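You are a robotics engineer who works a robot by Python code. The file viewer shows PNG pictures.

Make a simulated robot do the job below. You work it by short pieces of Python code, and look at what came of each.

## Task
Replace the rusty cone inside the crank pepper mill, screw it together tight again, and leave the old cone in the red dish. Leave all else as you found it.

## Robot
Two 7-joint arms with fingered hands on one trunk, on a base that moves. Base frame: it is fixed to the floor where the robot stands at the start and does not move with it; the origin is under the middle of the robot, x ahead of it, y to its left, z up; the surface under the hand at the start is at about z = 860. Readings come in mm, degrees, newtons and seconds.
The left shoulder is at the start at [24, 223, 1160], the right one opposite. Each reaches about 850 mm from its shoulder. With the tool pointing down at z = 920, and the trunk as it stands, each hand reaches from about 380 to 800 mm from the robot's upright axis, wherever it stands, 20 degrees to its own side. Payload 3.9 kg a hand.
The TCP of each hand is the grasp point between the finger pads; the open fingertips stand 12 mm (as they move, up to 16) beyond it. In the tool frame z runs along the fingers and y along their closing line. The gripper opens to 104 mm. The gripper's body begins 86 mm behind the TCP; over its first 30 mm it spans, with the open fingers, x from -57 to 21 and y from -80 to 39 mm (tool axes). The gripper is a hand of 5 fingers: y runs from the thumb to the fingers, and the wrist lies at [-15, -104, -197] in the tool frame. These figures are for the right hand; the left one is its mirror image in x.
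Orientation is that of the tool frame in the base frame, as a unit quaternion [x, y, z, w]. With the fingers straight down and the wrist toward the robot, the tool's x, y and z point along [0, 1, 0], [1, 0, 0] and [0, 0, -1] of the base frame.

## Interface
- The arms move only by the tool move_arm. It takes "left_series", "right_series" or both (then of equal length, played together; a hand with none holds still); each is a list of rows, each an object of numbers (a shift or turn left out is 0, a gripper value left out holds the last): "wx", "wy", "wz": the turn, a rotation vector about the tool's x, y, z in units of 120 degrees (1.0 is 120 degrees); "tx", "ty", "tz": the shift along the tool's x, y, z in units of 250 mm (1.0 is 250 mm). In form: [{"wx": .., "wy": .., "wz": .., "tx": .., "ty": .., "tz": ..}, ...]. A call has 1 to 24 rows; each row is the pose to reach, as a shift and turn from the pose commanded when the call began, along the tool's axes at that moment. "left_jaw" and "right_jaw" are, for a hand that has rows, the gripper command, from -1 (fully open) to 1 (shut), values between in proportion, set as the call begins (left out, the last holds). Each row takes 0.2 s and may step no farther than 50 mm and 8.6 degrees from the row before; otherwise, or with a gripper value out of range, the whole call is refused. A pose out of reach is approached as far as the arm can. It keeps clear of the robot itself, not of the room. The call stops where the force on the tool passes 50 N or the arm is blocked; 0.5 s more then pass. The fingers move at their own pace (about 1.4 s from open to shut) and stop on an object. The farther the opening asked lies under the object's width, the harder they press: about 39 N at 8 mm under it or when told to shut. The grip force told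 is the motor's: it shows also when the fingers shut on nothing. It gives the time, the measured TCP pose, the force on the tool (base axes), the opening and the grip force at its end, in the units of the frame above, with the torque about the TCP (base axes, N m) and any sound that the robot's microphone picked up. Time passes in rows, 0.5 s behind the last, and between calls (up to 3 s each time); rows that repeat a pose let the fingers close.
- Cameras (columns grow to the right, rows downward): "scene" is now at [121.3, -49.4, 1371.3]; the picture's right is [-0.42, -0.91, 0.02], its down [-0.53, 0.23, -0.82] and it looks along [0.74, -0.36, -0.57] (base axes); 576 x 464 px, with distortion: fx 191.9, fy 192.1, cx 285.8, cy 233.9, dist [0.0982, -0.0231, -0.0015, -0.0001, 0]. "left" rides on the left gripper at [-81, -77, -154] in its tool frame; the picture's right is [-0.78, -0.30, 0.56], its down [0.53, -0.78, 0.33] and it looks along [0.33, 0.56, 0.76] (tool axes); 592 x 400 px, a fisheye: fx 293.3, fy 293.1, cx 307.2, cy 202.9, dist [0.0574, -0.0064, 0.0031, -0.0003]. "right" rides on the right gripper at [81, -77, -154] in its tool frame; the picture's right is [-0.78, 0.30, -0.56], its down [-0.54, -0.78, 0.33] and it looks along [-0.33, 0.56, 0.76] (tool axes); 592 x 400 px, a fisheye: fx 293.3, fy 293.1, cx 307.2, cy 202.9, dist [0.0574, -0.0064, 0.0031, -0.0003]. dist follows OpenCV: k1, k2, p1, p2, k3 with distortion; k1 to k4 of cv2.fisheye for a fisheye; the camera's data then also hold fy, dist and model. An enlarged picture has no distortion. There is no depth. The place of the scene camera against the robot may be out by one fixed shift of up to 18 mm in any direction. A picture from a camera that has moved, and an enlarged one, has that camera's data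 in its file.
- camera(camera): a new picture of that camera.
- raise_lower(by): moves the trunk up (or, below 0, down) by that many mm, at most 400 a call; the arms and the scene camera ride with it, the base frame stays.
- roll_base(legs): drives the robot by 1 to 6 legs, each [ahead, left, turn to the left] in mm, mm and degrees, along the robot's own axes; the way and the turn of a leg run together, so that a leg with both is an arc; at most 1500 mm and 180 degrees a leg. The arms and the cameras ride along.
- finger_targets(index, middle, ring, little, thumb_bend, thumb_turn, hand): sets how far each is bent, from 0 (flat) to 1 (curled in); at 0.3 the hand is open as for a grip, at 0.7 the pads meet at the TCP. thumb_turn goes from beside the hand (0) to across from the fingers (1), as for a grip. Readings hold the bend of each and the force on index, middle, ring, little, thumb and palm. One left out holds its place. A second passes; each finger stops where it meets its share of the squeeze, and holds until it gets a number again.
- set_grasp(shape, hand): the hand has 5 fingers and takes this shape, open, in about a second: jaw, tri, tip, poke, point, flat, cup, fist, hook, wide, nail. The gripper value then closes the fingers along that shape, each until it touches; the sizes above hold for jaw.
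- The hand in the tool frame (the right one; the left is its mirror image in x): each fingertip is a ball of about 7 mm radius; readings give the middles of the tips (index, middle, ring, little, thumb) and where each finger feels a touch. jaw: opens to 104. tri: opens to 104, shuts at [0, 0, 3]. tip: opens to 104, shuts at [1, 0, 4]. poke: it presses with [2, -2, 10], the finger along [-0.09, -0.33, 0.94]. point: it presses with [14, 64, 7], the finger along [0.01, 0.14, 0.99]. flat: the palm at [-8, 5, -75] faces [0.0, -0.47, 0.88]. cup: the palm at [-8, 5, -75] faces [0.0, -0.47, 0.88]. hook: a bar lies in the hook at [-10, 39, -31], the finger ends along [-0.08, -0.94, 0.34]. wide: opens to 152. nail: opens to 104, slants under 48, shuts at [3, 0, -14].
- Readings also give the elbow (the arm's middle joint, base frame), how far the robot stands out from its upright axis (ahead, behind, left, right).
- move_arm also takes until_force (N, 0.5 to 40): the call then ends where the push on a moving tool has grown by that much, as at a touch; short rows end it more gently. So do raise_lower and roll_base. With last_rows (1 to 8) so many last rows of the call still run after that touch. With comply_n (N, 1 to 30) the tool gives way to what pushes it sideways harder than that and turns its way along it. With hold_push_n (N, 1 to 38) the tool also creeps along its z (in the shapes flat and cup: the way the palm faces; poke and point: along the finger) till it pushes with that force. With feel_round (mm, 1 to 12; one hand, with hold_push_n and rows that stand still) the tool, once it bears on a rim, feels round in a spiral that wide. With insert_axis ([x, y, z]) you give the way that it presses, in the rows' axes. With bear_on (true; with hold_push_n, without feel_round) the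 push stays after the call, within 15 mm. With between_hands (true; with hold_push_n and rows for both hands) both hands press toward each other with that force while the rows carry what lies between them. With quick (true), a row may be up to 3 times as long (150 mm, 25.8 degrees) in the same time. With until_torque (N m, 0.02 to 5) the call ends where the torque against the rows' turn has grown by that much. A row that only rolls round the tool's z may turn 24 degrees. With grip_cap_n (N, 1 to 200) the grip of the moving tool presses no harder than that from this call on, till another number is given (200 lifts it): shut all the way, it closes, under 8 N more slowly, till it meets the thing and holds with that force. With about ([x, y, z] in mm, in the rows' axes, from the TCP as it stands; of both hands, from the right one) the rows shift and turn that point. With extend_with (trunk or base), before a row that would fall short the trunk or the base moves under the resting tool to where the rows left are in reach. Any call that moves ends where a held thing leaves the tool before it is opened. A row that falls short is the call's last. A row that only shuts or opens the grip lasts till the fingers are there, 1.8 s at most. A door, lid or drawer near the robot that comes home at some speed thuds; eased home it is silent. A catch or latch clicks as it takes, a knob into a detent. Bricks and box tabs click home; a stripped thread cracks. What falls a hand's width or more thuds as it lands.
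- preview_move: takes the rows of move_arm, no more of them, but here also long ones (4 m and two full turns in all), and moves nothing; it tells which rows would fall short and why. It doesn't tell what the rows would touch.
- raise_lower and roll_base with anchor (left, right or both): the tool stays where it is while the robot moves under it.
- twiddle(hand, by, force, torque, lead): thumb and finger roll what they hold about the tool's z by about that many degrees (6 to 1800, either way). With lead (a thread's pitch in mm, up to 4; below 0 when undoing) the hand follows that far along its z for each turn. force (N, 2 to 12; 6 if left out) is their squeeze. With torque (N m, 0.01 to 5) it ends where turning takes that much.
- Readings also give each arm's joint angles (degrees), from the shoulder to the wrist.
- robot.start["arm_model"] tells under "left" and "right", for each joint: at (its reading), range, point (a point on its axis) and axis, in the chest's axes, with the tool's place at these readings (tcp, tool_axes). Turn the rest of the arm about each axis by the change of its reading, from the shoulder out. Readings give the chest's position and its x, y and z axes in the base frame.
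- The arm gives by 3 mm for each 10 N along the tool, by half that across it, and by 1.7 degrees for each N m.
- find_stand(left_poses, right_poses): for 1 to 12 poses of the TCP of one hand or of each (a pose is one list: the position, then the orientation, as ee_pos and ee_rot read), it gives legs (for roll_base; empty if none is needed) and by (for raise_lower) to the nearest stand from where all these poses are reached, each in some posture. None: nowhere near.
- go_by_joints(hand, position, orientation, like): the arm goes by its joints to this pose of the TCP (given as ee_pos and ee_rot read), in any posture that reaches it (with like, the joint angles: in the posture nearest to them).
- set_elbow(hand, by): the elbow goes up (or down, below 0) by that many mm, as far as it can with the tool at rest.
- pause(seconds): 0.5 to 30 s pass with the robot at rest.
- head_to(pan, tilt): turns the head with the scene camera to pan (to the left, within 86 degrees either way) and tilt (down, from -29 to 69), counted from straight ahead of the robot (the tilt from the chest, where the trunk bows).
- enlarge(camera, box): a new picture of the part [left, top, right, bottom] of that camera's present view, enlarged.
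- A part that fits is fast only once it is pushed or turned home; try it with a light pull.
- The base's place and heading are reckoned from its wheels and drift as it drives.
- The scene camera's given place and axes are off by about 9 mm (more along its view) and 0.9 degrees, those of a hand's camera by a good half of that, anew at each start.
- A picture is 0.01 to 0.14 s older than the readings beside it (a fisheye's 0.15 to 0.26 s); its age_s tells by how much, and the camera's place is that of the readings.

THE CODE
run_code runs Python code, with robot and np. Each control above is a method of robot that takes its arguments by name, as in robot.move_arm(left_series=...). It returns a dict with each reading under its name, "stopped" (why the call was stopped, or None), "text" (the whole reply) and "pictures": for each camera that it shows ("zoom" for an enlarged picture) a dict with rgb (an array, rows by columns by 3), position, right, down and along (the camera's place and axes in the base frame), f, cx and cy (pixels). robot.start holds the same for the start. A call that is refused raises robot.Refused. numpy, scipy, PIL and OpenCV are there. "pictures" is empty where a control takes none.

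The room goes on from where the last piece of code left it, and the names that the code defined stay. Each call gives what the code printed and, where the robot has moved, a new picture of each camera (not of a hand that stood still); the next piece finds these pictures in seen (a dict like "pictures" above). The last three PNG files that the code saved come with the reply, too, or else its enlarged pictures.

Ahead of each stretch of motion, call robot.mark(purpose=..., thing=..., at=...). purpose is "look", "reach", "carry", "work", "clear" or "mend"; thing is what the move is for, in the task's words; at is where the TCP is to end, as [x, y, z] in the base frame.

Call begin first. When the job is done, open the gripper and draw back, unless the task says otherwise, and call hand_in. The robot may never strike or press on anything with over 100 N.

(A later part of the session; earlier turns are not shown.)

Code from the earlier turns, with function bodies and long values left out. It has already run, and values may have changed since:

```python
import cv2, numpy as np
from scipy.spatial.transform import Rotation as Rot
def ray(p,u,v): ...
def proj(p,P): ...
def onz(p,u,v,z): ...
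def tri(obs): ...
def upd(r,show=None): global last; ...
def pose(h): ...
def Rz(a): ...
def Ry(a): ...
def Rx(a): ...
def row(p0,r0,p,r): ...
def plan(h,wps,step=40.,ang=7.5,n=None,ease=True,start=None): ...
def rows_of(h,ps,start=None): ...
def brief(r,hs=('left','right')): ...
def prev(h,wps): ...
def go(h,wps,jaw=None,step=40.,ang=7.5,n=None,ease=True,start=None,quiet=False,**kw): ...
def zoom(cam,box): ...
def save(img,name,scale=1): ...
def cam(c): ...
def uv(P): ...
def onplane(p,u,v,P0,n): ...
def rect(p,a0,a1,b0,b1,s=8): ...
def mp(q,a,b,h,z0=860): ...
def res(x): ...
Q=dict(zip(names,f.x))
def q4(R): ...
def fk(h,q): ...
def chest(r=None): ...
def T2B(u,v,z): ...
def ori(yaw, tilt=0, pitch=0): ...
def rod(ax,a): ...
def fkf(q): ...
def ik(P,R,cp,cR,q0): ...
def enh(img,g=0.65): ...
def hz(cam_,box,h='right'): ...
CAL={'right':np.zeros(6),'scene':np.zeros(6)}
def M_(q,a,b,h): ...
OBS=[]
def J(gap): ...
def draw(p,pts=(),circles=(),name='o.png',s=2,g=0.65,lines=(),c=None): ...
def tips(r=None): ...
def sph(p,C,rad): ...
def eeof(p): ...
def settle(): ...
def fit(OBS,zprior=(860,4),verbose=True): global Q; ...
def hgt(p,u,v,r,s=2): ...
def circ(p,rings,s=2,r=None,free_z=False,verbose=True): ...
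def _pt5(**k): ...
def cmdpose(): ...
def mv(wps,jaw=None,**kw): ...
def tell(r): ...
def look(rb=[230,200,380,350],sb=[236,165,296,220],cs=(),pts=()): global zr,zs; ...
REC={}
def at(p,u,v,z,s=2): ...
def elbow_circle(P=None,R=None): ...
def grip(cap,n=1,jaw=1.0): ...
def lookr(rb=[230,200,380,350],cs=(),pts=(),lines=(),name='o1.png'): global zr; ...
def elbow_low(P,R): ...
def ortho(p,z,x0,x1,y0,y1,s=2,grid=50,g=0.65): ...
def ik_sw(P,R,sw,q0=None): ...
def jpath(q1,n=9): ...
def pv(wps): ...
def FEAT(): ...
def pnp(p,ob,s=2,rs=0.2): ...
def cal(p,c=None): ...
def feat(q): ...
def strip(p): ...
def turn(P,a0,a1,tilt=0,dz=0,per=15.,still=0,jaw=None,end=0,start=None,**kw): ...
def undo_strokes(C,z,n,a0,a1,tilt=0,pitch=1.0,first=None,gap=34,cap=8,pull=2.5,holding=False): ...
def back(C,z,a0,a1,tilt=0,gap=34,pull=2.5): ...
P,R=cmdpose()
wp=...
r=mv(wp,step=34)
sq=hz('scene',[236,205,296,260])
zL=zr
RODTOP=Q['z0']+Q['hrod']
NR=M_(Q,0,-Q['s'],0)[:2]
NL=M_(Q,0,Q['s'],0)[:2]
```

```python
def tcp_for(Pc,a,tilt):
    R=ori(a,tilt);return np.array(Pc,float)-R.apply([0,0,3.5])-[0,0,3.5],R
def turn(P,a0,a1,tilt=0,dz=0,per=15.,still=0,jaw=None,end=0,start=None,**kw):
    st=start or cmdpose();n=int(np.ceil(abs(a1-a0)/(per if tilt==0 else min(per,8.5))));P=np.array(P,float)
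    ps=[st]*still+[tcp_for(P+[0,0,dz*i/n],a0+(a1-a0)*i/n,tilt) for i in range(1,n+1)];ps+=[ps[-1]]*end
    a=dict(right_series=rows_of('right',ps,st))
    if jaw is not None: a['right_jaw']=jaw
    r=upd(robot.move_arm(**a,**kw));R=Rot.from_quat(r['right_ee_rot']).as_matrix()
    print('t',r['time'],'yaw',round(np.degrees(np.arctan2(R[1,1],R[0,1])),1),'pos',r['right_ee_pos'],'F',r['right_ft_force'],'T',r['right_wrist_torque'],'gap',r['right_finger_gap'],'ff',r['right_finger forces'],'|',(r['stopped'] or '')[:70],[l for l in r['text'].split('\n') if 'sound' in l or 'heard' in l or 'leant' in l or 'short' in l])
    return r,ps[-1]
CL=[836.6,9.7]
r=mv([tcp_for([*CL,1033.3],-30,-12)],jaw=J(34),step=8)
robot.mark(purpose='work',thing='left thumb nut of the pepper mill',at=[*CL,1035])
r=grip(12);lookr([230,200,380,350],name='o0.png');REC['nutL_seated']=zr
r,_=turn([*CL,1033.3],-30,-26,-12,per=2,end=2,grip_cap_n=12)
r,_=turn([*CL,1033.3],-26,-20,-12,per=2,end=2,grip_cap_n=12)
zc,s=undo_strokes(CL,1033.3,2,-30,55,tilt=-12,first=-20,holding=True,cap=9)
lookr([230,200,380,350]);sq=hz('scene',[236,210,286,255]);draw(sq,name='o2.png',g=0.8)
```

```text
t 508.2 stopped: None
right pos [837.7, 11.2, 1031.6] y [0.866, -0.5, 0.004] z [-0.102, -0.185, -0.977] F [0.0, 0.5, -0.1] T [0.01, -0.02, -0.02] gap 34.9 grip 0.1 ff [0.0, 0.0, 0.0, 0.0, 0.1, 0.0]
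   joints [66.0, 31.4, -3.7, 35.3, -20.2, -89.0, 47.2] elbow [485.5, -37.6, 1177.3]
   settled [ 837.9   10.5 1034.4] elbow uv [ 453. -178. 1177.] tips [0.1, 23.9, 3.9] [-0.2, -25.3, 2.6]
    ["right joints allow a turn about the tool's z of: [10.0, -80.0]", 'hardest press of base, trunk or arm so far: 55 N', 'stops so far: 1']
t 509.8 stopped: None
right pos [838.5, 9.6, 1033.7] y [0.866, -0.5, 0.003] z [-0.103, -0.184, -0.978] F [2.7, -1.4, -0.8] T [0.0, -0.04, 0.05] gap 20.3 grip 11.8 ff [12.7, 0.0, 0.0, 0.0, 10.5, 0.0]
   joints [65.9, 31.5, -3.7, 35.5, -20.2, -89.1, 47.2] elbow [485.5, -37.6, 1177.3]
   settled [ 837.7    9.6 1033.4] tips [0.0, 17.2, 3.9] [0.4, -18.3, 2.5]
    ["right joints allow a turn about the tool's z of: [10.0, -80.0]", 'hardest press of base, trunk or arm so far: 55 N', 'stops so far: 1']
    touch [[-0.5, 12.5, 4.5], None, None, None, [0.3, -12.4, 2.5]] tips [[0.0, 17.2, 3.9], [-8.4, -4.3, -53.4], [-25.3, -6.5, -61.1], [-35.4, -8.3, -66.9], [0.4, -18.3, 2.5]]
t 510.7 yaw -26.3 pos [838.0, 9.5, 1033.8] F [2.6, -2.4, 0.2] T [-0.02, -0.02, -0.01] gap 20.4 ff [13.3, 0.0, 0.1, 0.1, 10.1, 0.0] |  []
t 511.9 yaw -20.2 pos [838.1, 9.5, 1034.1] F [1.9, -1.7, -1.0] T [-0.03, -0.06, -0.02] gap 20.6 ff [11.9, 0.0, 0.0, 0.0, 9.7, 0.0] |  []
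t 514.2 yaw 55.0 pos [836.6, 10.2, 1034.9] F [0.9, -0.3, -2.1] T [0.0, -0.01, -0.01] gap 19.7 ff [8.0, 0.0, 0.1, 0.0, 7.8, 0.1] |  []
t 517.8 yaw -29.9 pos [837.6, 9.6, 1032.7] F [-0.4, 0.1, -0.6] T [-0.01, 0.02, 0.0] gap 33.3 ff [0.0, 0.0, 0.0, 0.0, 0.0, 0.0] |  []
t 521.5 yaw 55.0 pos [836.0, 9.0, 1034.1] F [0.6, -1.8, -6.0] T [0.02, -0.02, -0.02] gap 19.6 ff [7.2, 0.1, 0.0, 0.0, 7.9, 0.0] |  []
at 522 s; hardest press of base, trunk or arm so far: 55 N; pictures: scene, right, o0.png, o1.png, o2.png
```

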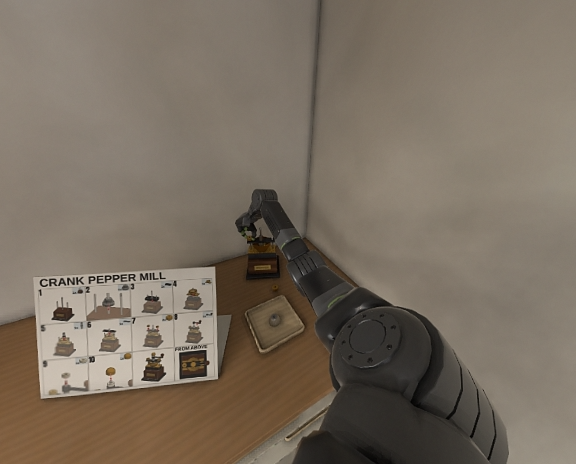

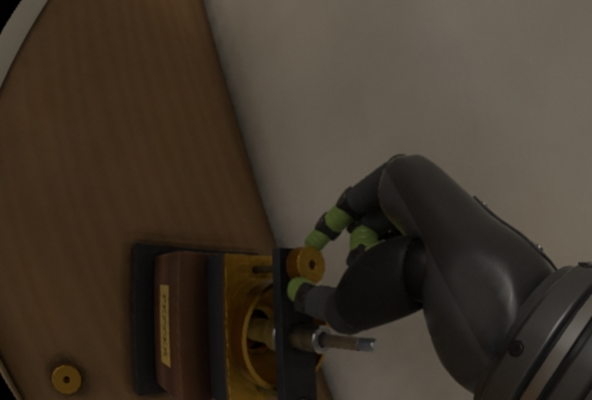

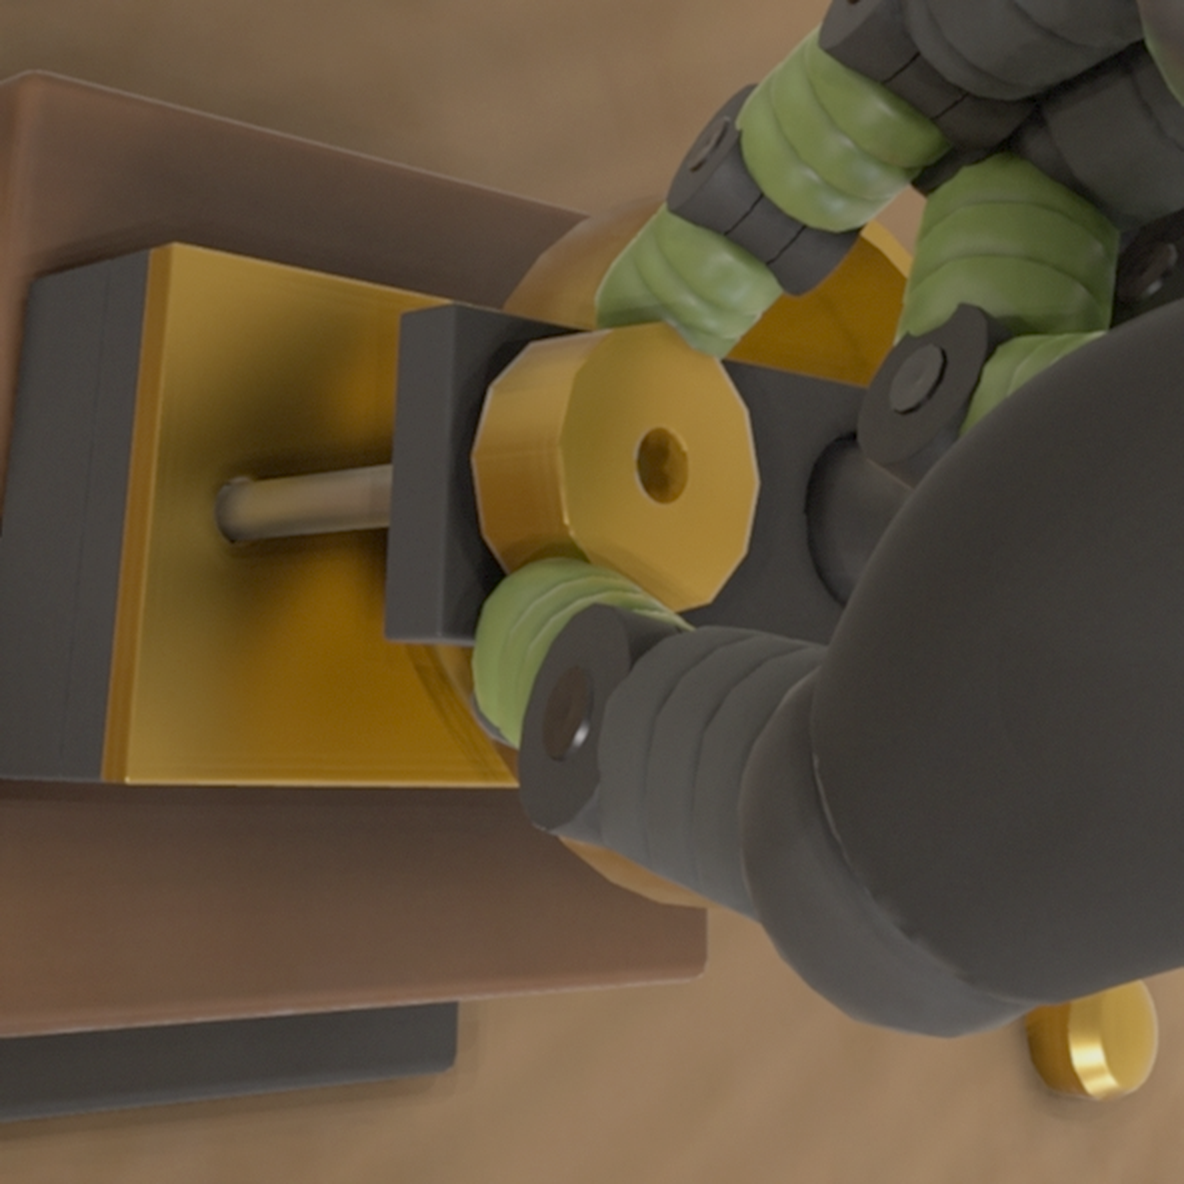

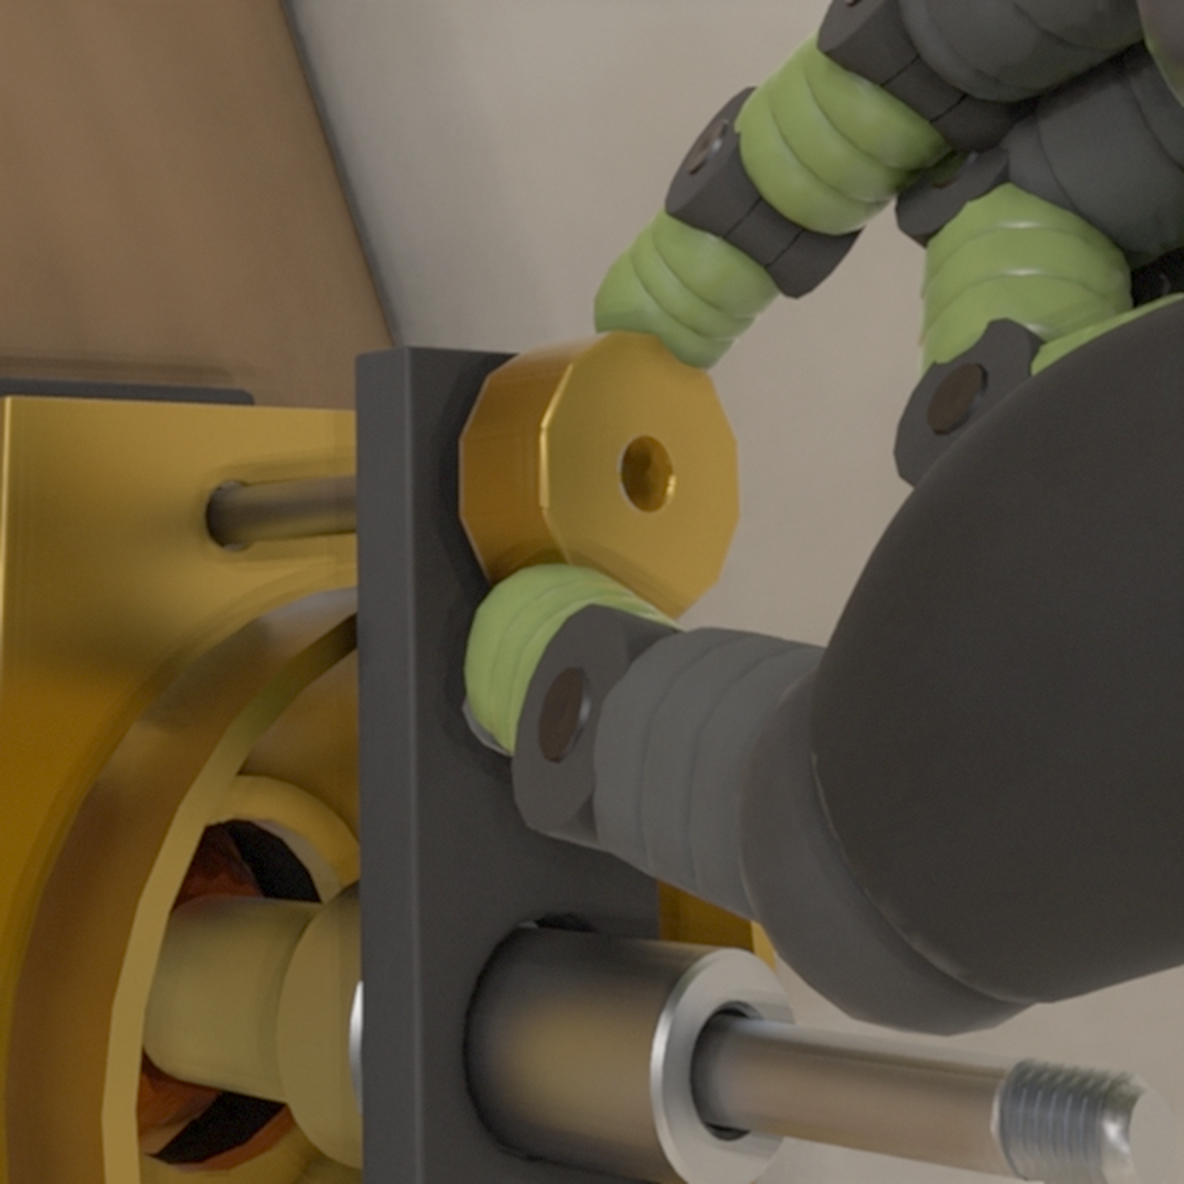

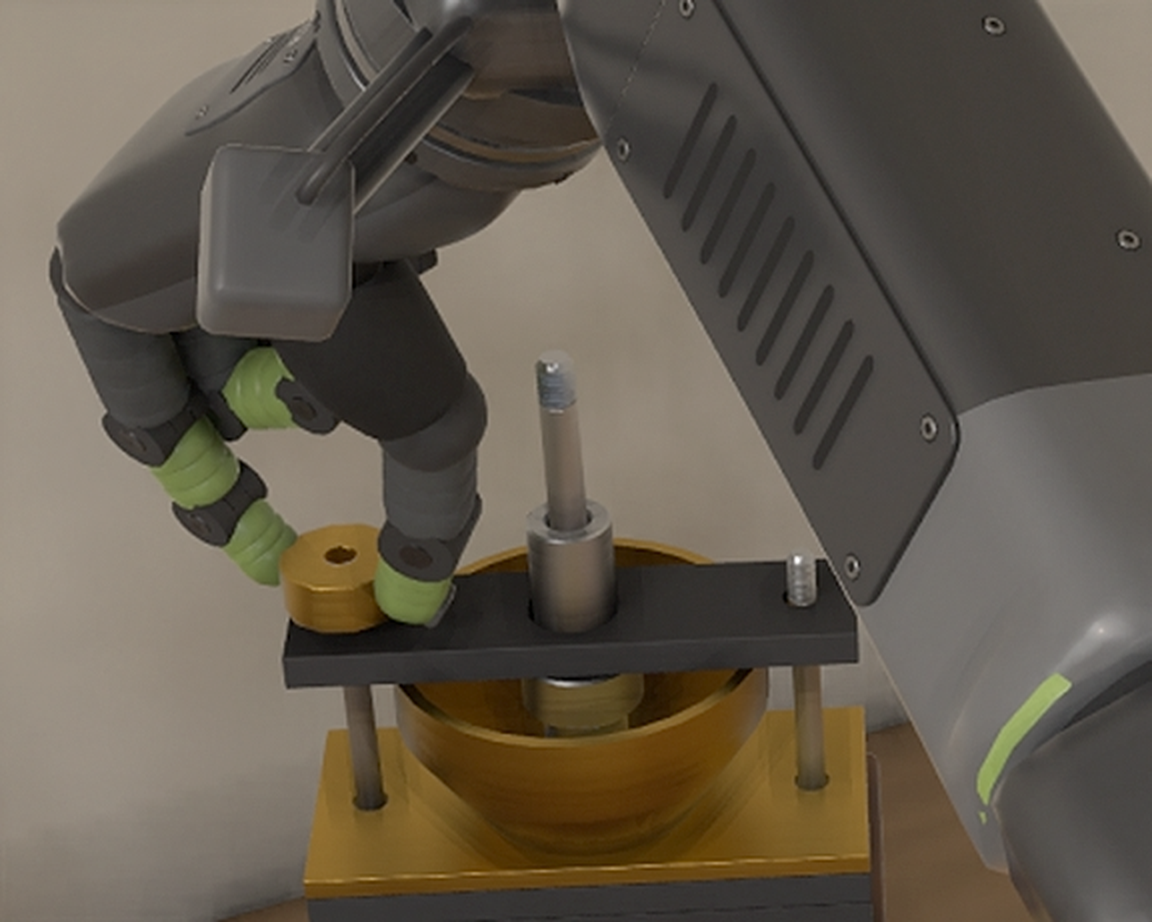

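```python
def plain_strokes(C,z,n,a0,a1,tilt=0,pitch=1.0,gap=34,cap=9):
    """n strokes from a0 to a1, begins and ends open at a0"""
    st=cmdpose()
    for i in range(n):
        dz=pitch*(a1-a0)/360
        r,st=turn([*C,z],a0,a1,tilt,dz=dz,still=1,jaw=1.0,grip_cap_n=cap,start=st);z+=dz
        if r['stopped'] or np.linalg.norm(r['right_ft_force'])>10: print('CHECK');return z,'check'
        r,st=turn([*C,z],a1,a0,tilt,per=20,still=1,jaw=J(gap),start=st)
        if r['stopped']: return z,'stop'
    return z,'on'
back(CL,zc,-30,55,-12)
zc,s=plain_strokes(CL,zc,12,-30,55,-12);print(zc,s)
if s=='on':
    zc,s=undo_strokes(CL,zc,9,-30,55,tilt=-12,cap=9);print(zc,s)
lookr([230,200,380,350]);sq=hz('scene',[236,210,286,255]);draw(sq,name='o2.png',g=0.8)
```

```text
t 525.9 yaw -30.0 pos [836.0, 10.5, 1034.7] F [0.1, 0.0, -0.5] T [0.0, 0.0, -0.01] gap 34.1 ff [0.0, 0.0, 0.0, 0.1, 0.0, 0.0] |  []
t 529.4 yaw 55.4 pos [835.9, 10.4, 1034.8] F [-3.7, -0.9, 0.0] T [0.01, 0.05, -0.01] gap 24.2 ff [6.1, 0.0, 0.0, 0.0, 8.9, 0.0] |  []
t 532.9 yaw -29.8 pos [837.0, 10.6, 1034.5] F [-0.4, -0.6, -0.1] T [-0.01, -0.02, 0.0] gap 33.5 ff [0.1, 0.0, 0.1, 0.0, 0.0, 0.0] |  []
t 536.4 yaw 55.4 pos [836.7, 10.3, 1034.2] F [-0.7, -2.9, 0.0] T [-0.02, 0.01, -0.03] gap 21.1 ff [6.7, 0.0, 0.1, 0.0, 9.5, 0.1] |  []
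t 539.8 yaw -30.2 pos [835.9, 12.4, 1034.8] F [0.2, 0.0, -0.7] T [-0.03, -0.03, -0.02] gap 34.4 ff [0.0, 0.0, 0.0, 0.0, 0.0, 0.1] |  []
t 543.4 yaw 55.2 pos [835.8, 9.2, 1034.2] F [-1.3, -1.2, 0.8] T [0.01, 0.04, 0.0] gap 21.6 ff [5.9, 0.0, 0.1, 0.0, 8.6, 0.1] |  []
t 546.8 yaw -29.9 pos [837.0, 10.2, 1034.6] F [1.2, -0.2, -0.5] T [0.0, 0.03, 0.0] gap 35.0 ff [0.0, 0.0, 0.1, 0.0, 0.0, 0.0] |  []
t 549.9 yaw 55.1 pos [834.7, 11.2, 1034.7] F [-0.6, 0.1, 0.0] T [0.01, -0.03, -0.02] gap 22.3 ff [4.2, 0.0, 0.0, 0.0, 4.2, 0.0] |  []
t 553.6 yaw -30.3 pos [835.2, 11.4, 1035.0] F [-0.5, 0.1, 0.4] T [-0.03, -0.02, 0.01] gap 33.7 ff [0.1, 0.1, 0.1, 0.0, 0.0, 0.1] |  []
t 557.1 yaw 55.2 pos [834.9, 9.7, 1035.3] F [1.2, -2.5, 0.6] T [0.03, -0.01, -0.03] gap 21.8 ff [7.6, 0.0, 0.0, 0.0, 8.4, 0.0] |  []
t 560.7 yaw -29.9 pos [836.1, 10.7, 1035.6] F [0.3, -1.0, 0.3] T [0.01, 0.0, 0.0] gap 34.7 ff [0.1, 0.0, 0.0, 0.1, 0.1, 0.1] |  []
t 563.9 yaw 55.0 pos [835.7, 8.8, 1035.3] F [-0.1, -1.0, -0.7] T [0.0, 0.01, -0.04] gap 21.1 ff [6.8, 0.0, 0.0, 0.0, 8.4, 0.1] |  []
t 567.5 yaw -30.0 pos [836.3, 10.7, 1035.8] F [0.3, -0.3, 0.4] T [0.0, 0.0, 0.03] gap 33.8 ff [0.1, 0.0, 0.1, 0.0, 0.0, 0.0] |  []
t 570.6 yaw 55.1 pos [835.3, 9.4, 1036.1] F [-0.6, -0.2, -0.1] T [-0.01, 0.02, -0.03] gap 21.0 ff [3.7, 0.0, 0.0, 0.0, 4.5, 0.0] |  []
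t 574.1 yaw -30.3 pos [837.0, 10.7, 1036.7] F [-0.5, -0.2, -0.2] T [0.01, 0.0, -0.02] gap 33.5 ff [0.0, 0.0, 0.0, 0.1, 0.1, 0.1] |  []
t 577.7 yaw 55.3 pos [836.1, 10.1, 1036.5] F [2.3, -1.2, -0.9] T [-0.02, 0.01, -0.02] gap 18.1 ff [8.0, 0.0, 0.0, 0.1, 8.6, 0.1] |  []
t 581.5 yaw -30.2 pos [836.2, 10.7, 1035.4] F [1.3, -0.5, 0.4] T [-0.03, 0.01, 0.0] gap 35.0 ff [0.1, 0.1, 0.0, 0.0, 0.0, 0.1] |  []
t 585.0 yaw 55.2 pos [835.7, 8.8, 1036.8] F [1.6, -2.1, -0.3] T [-0.01, -0.02, -0.02] gap 21.4 ff [6.8, 0.0, 0.0, 0.1, 8.3, 0.0] |  []
t 588.4 yaw -30.0 pos [836.8, 10.7, 1035.8] F [0.5, -0.4, 0.1] T [-0.01, -0.02, -0.02] gap 34.8 ff [0.1, 0.0, 0.0, 0.0, 0.0, 0.0] |  []
t 592.0 yaw 55.2 pos [834.1, 9.8, 1035.0] F [-2.6, 1.3, -0.4] T [0.03, 0.0, -0.05] gap 21.5 ff [5.4, 0.1, 0.0, 0.0, 6.8, 0.0] |  []
t 595.5 yaw -30.1 pos [835.4, 11.0, 1037.3] F [0.2, -0.4, 0.7] T [0.01, 0.02, 0.02] gap 34.2 ff [0.0, 0.0, 0.0, 0.0, 0.1, 0.0] |  []
t 599.2 yaw 55.2 pos [836.3, 8.7, 1035.9] F [0.7, -3.1, -0.4] T [-0.01, 0.01, -0.04] gap 22.9 ff [6.7, 0.0, 0.0, 0.1, 8.5, 0.0] |  []
t 602.7 yaw -30.0 pos [836.0, 10.1, 1035.6] F [0.2, -0.1, -0.1] T [0.01, -0.02, -0.05] gap 34.4 ff [0.1, 0.1, 0.0, 0.0, 0.1, 0.0] |  []
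t 606.0 yaw 55.1 pos [835.4, 8.7, 1038.0] F [0.4, -2.6, 0.1] T [0.04, -0.01, -0.05] gap 22.6 ff [7.1, 0.0, 0.1, 0.1, 8.2, 0.0] |  []
t 609.4 yaw -29.9 pos [837.1, 12.0, 1036.7] F [-0.9, -0.1, 0.1] T [0.03, 0.0, 0.04] gap 33.5 ff [0.0, 0.1, 0.0, 0.0, 0.0, 0.0] |  []
1036.5777777777773 on
t 613.2 yaw 55.0 pos [836.5, 10.0, 1038.2] F [2.9, -2.1, -1.8] T [-0.01, -0.01, -0.01] gap 22.1 ff [7.1, 0.0, 0.0, 0.1, 7.7, 0.1] |  []
t 616.8 yaw -29.8 pos [836.4, 9.8, 1037.7] F [0.5, 0.0, 0.1] T [0.04, -0.01, -0.01] gap 34.6 ff [0.0, 0.0, 0.1, 0.0, 0.0, 0.0] |  []
t 620.5 yaw 54.8 pos [836.5, 9.8, 1038.7] F [-0.3, -1.4, -0.2] T [0.02, 0.02, -0.06] gap 21.6 ff [6.4, 0.0, 0.1, 0.0, 8.1, 0.0] |  []
CHECK
1037.0499999999995 check
at 621 s; hardest press of base, trunk or arm so far: 55 N; pictures: scene, right, o1.png, o2.png
```

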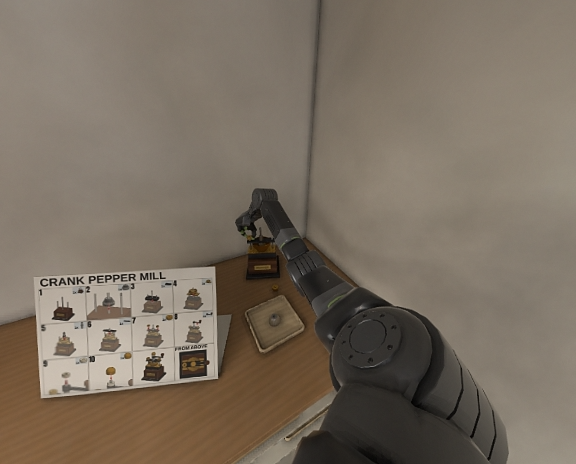

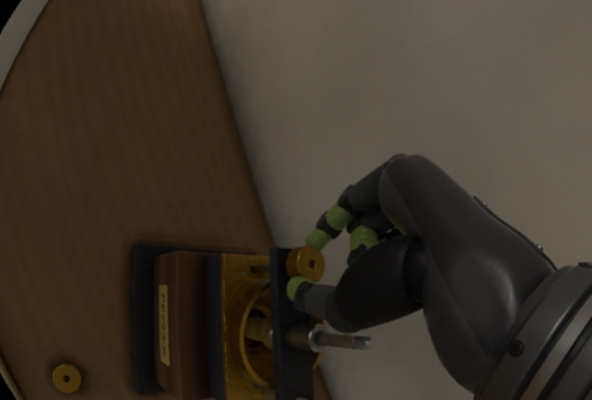

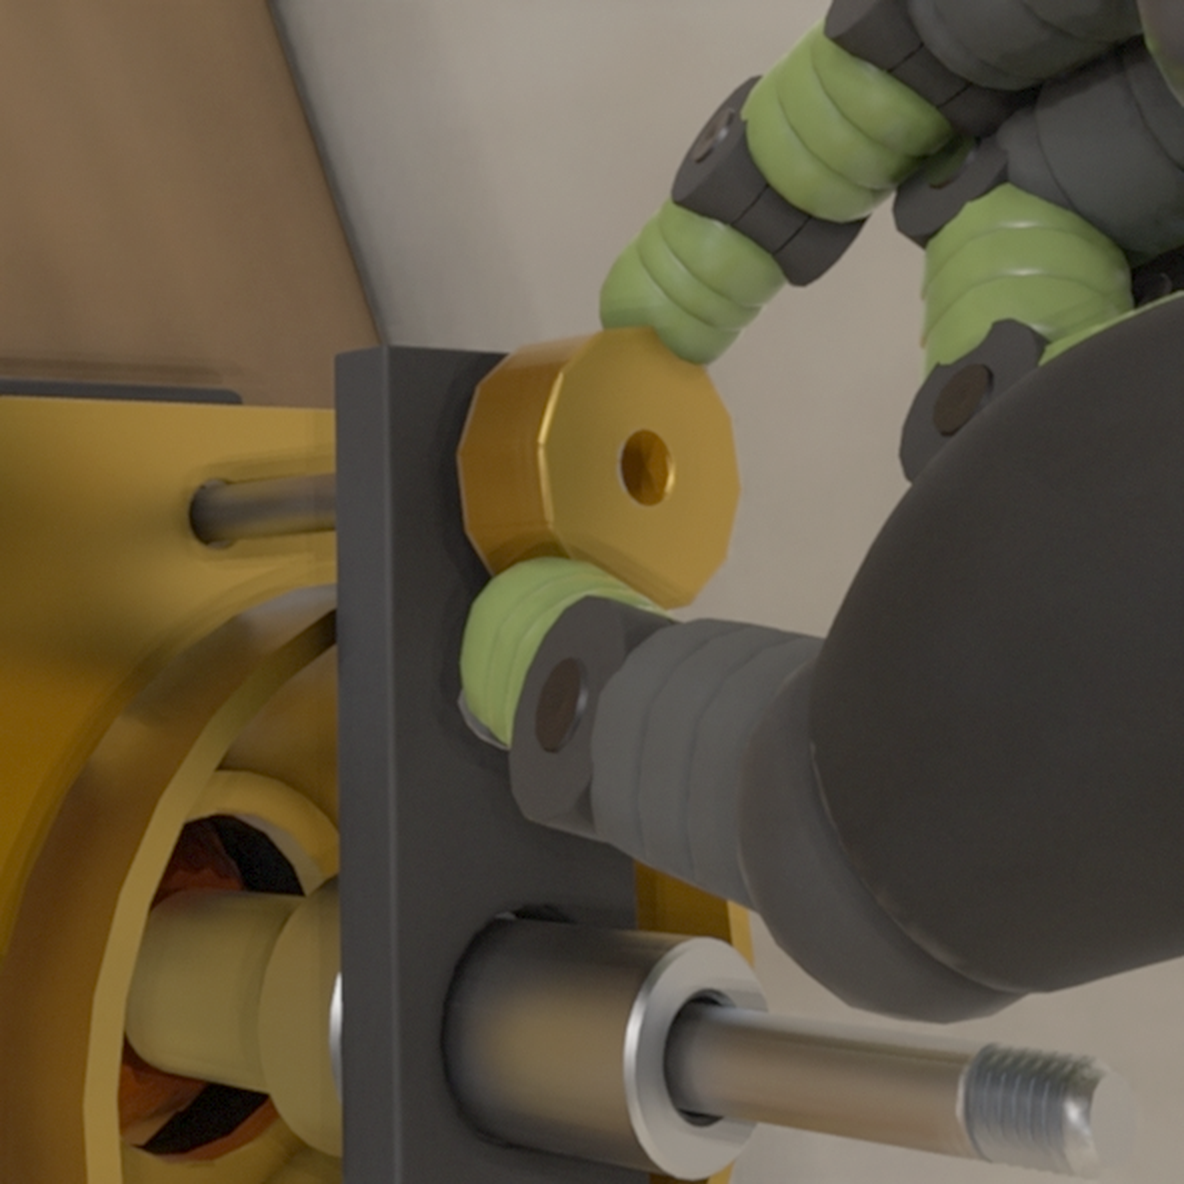

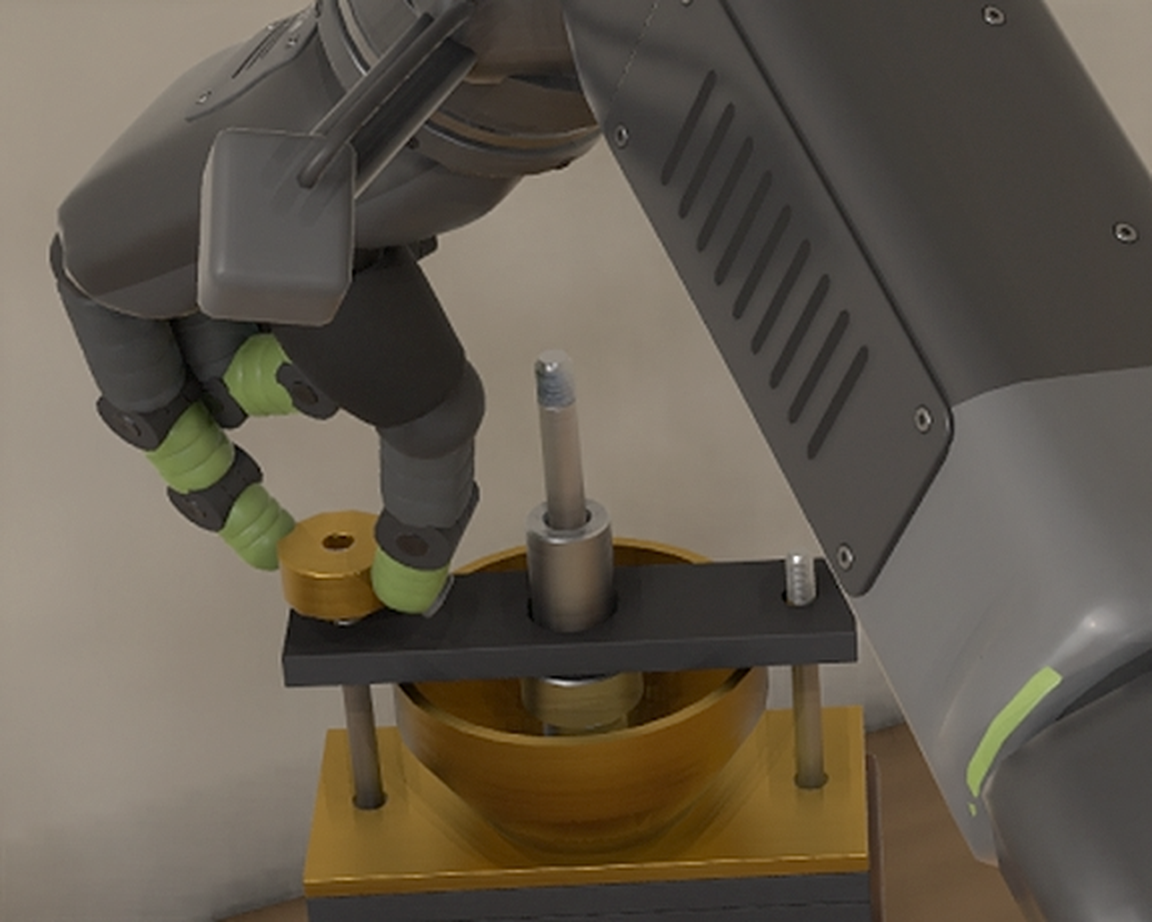

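```python
back(CL,zc,-30,55,-12)
zc,s=undo_strokes(CL,zc,7,-30,55,tilt=-12,cap=9,pull=3.8);print(zc,s)
lookr([230,200,380,350]);sq=hz('scene',[236,210,286,255]);draw(sq,name='o2.png',g=0.8)
```

```text
t 624.0 yaw -29.9 pos [837.8, 11.0, 1037.5] F [-0.8, 0.4, -0.7] T [-0.02, 0.01, 0.02] gap 35.0 ff [0.0, 0.1, 0.0, 0.0, 0.0, 0.0] |  []
t 627.5 yaw 55.1 pos [836.1, 8.3, 1038.2] F [-0.1, -2.7, -3.4] T [0.02, -0.03, -0.01] gap 20.3 ff [5.9, 0.0, 0.1, 0.0, 8.8, 0.0] |  []
t 631.4 yaw -30.1 pos [836.5, 10.8, 1037.5] F [0.6, 0.2, -0.1] T [-0.03, -0.01, 0.0] gap 34.5 ff [0.0, 0.1, 0.0, 0.1, 0.0, 0.0] |  []
t 635.0 yaw 54.8 pos [836.9, 8.8, 1040.4] F [-0.1, 0.8, -0.1] T [0.0, 0.02, 0.01] gap 21.1 ff [3.3, 0.0, 0.0, 0.1, 3.2, 0.1] |  []
CHECK
1037.5222222222217 check
at 635 s; hardest press of base, trunk or arm so far: 55 N; pictures: scene, right, o1.png, o2.png
```

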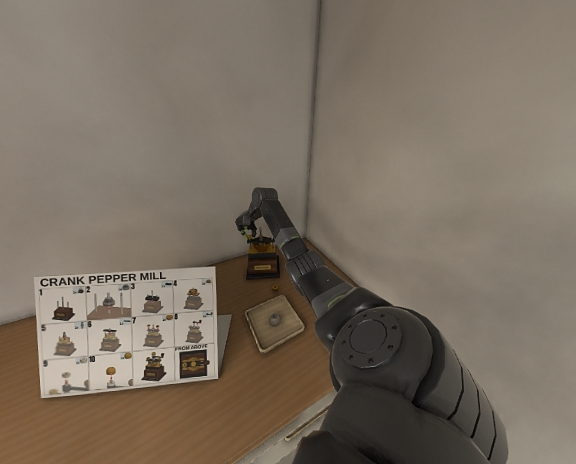

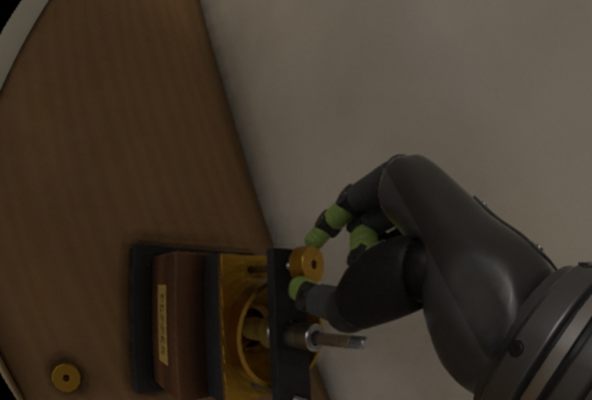

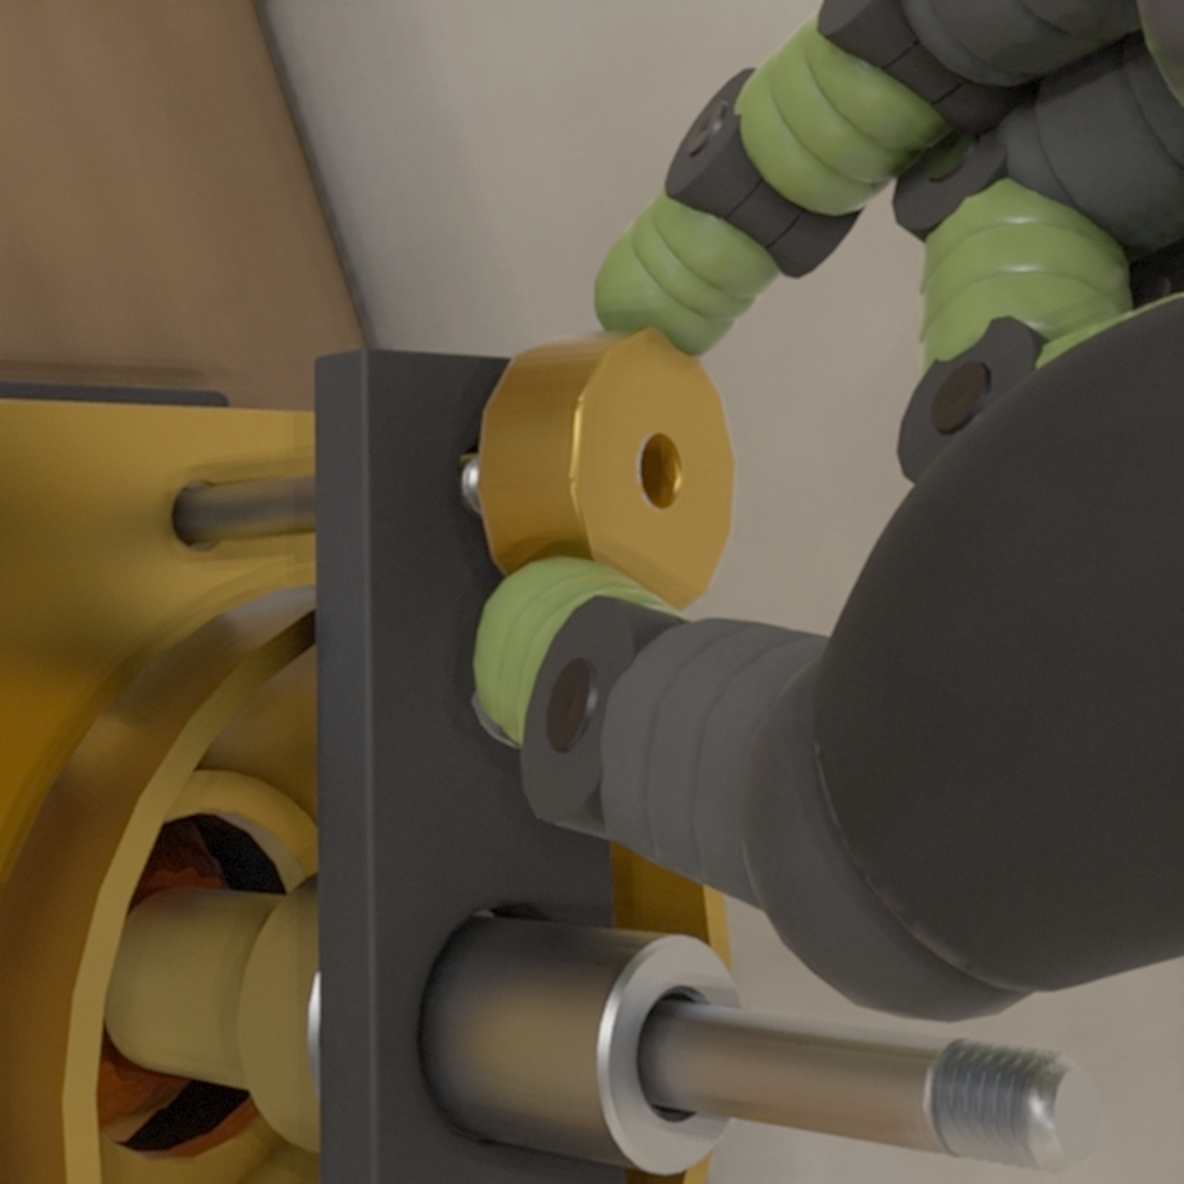

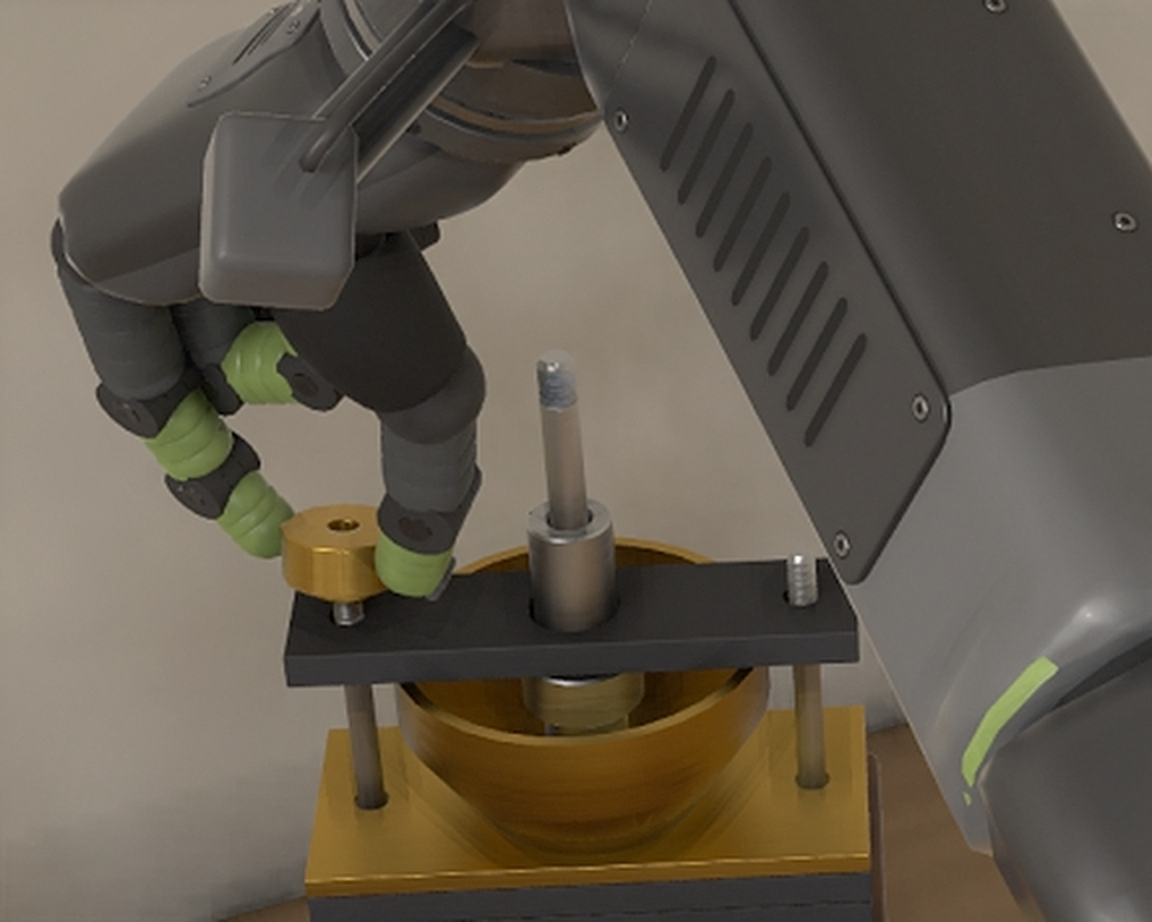

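```python
robot.mark(purpose='carry',thing='left thumb nut of the pepper mill',at=[697,14,876])
P,R=cmdpose()
r=mv([(P+[0,0,16],R)],step=5,until_force=4,grip_cap_n=8,jaw=1.0)
lookr([230,200,380,350]);sq=hz('scene',[236,210,286,255]);draw(sq,name='o2.png',g=0.8)
REC['nutL_hover']=dict(cmd=cmdpose(),z=zr,s=sq)
```

```text
t 636.4 stopped: None
right pos [836.5, 10.1, 1058.1] y [0.577, 0.817, 0.001] z [0.169, -0.118, -0.978] F [0.3, 0.4, -0.9] T [0.02, 0.02, -0.01] gap 21.9 grip 3.8 ff [2.6, 0.0, 0.0, 0.1, 2.7, 0.0]
   joints [49.4, 44.6, 9.4, 57.5, 35.2, -80.0, -39.4] elbow [482.7, -137.5, 1137.0]
   settled [ 837.    10.  1058.4] elbow uv [ 421. -273. 1137.] tips [0.5, 18.9, 3.9] [0.5, -18.4, 3.4]
    ["right joints allow a turn about the tool's z of: [120.0, -30.0]", 'hardest press of base, trunk or arm so far: 55 N', 'stops so far: 1']
at 636 s; hardest press of base, trunk or arm so far: 55 N; pictures: scene, right, o1.png, o2.png
```

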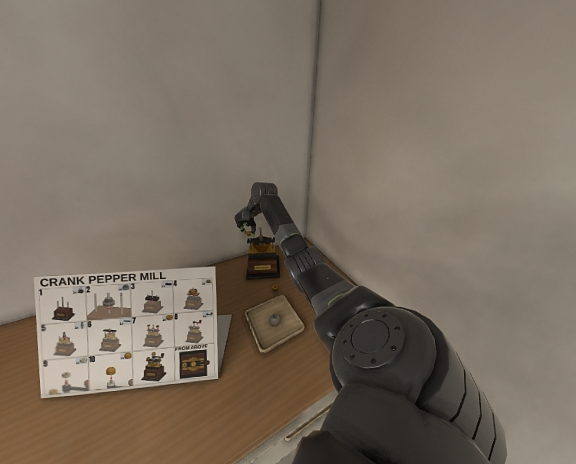

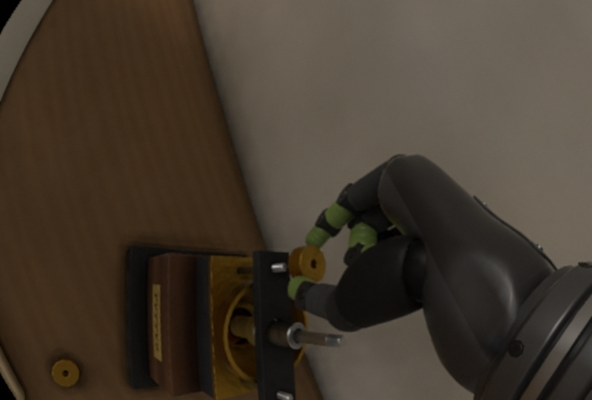

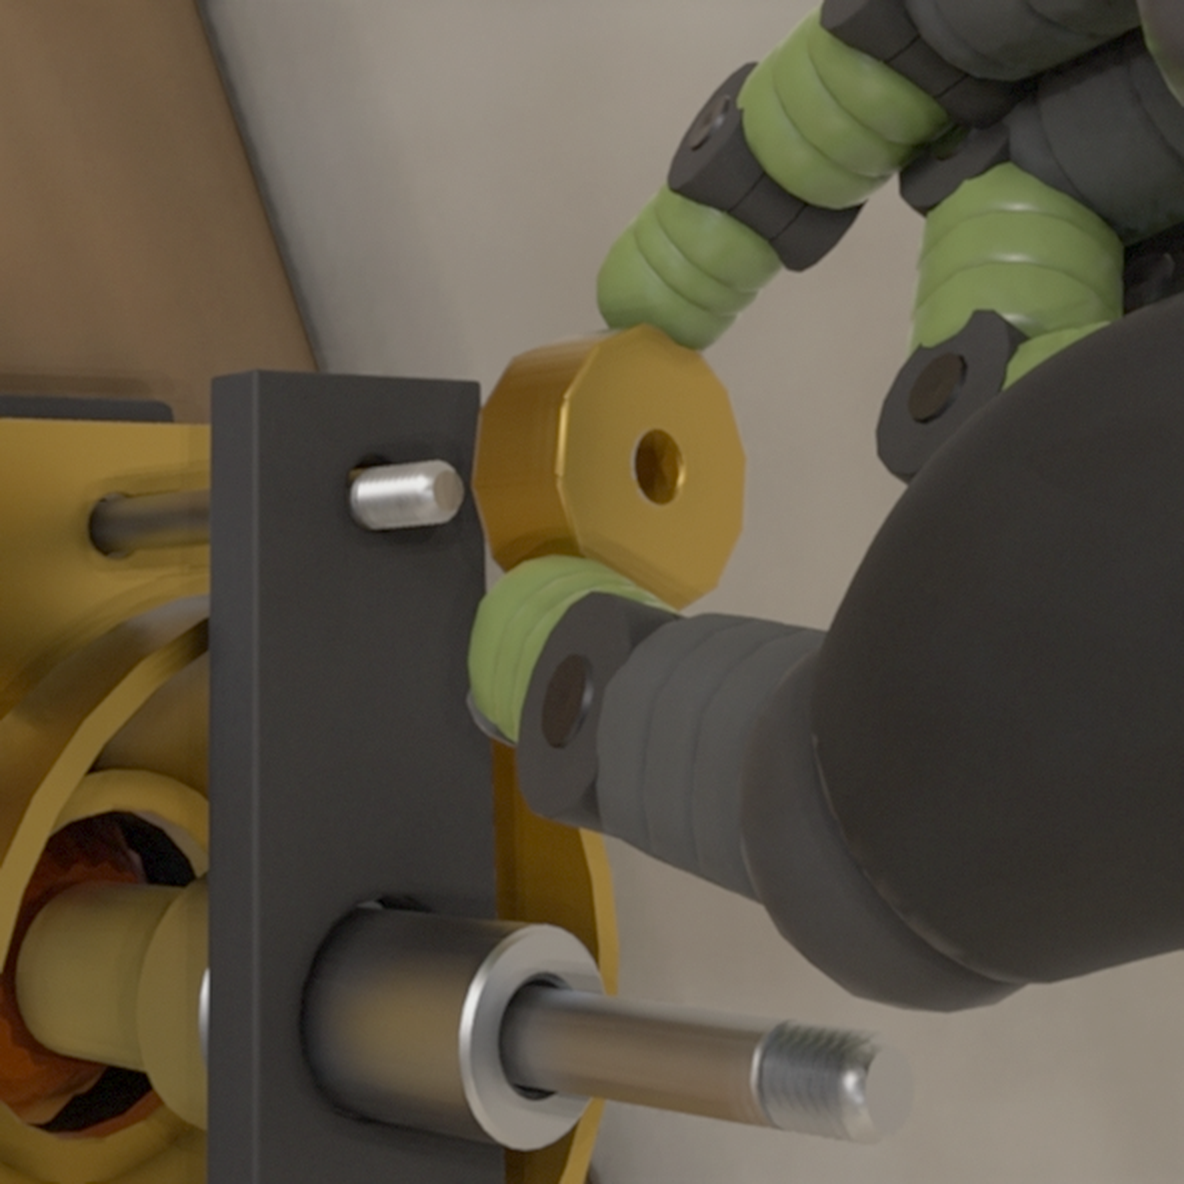

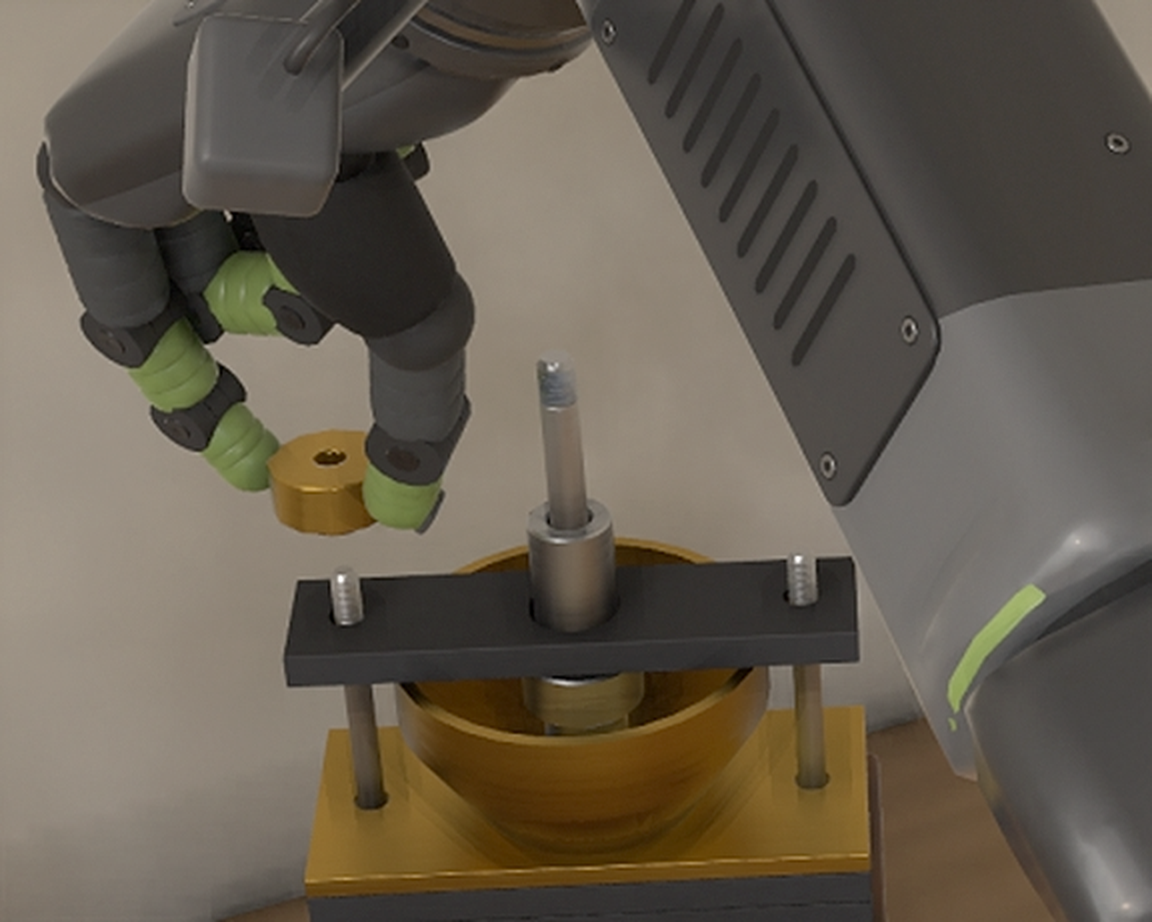

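```python
wp=[([775,10,1060],ori(55,-13)),([705,13,1005],ori(55,-15)),([697,14,950],ori(55,-15)),([697,14,887],ori(55,-15))]
pv(wp)
r=mv(wp,step=22,grip_cap_n=8)
assert r['stopped'] is None
r=mv([([697,14,868],ori(55,-15))],step=4,ease=False,until_force=2,grip_cap_n=6)
lookr([230,200,380,350]);sq=hz('scene',[235,265,295,315]);draw(sq,name='o2.png',g=0.8)
```

```text
every row is in reach
t 639.6 stopped: None
right pos [698.2, 15.8, 886.9] y [0.577, 0.817, -0.001] z [0.21, -0.15, -0.966] F [0.2, 1.0, -0.9] T [0.01, -0.01, -0.03] gap 22.5 grip 3.5 ff [2.6, 0.0, 0.0, 0.0, 2.8, 0.1]
   joints [8.3, 30.8, 19.9, 91.2, 29.4, -69.6, -27.7] elbow [354.7, -196.8, 999.3]
   settled [697.5  15.3 887.1] elbow uv [ 282. -292.  999.] tips [-0.8, 18.5, 3.7] [0.9, -16.1, 2.9]
    ["right joints allow a turn about the tool's z of: [200.0, -150.0]", 'hardest press of base, trunk or arm so far: 55 N', 'stops so far: 1']
t 641.2 stopped: stopped in row 5 (right hand): the force on the tool changed by as much as was asked; the commanded pose now lies on the row's line, as far along as the tool got
right pos [697.5, 13.9, 874.1] y [0.577, 0.817, -0.002] z [0.209, -0.149, -0.967] F [-0.6, 0.4, -0.1] T [-0.03, 0.0, 0.0] gap 24.0 grip 3.6 ff [2.2, 0.0, 0.0, 0.0, 2.3, 0.0]
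   joints [7.8, 30.3, 19.6, 89.8, 29.3, -67.7, -28.2] elbow [350.7, -198.8, 999.3]
   settled [697.3  15.1 875.3] elbow uv [ 277. -293.  999.] tips [0.2, 18.2, 3.8] [0.1, -18.3, 3.4]
    ["right joints allow a turn about the tool's z of: [200.0, -120.0]", 'hardest press of base, trunk or arm so far: 55 N', 'stops so far: 1', "stopped in row 5 (right hand): the force on the tool changed by as much as was asked; the commanded pose now lies on the row's line, as far along as the tool got"]
at 641 s; hardest press of base, trunk or arm so far: 55 N; pictures: scene, right, o1.png, o2.png
```

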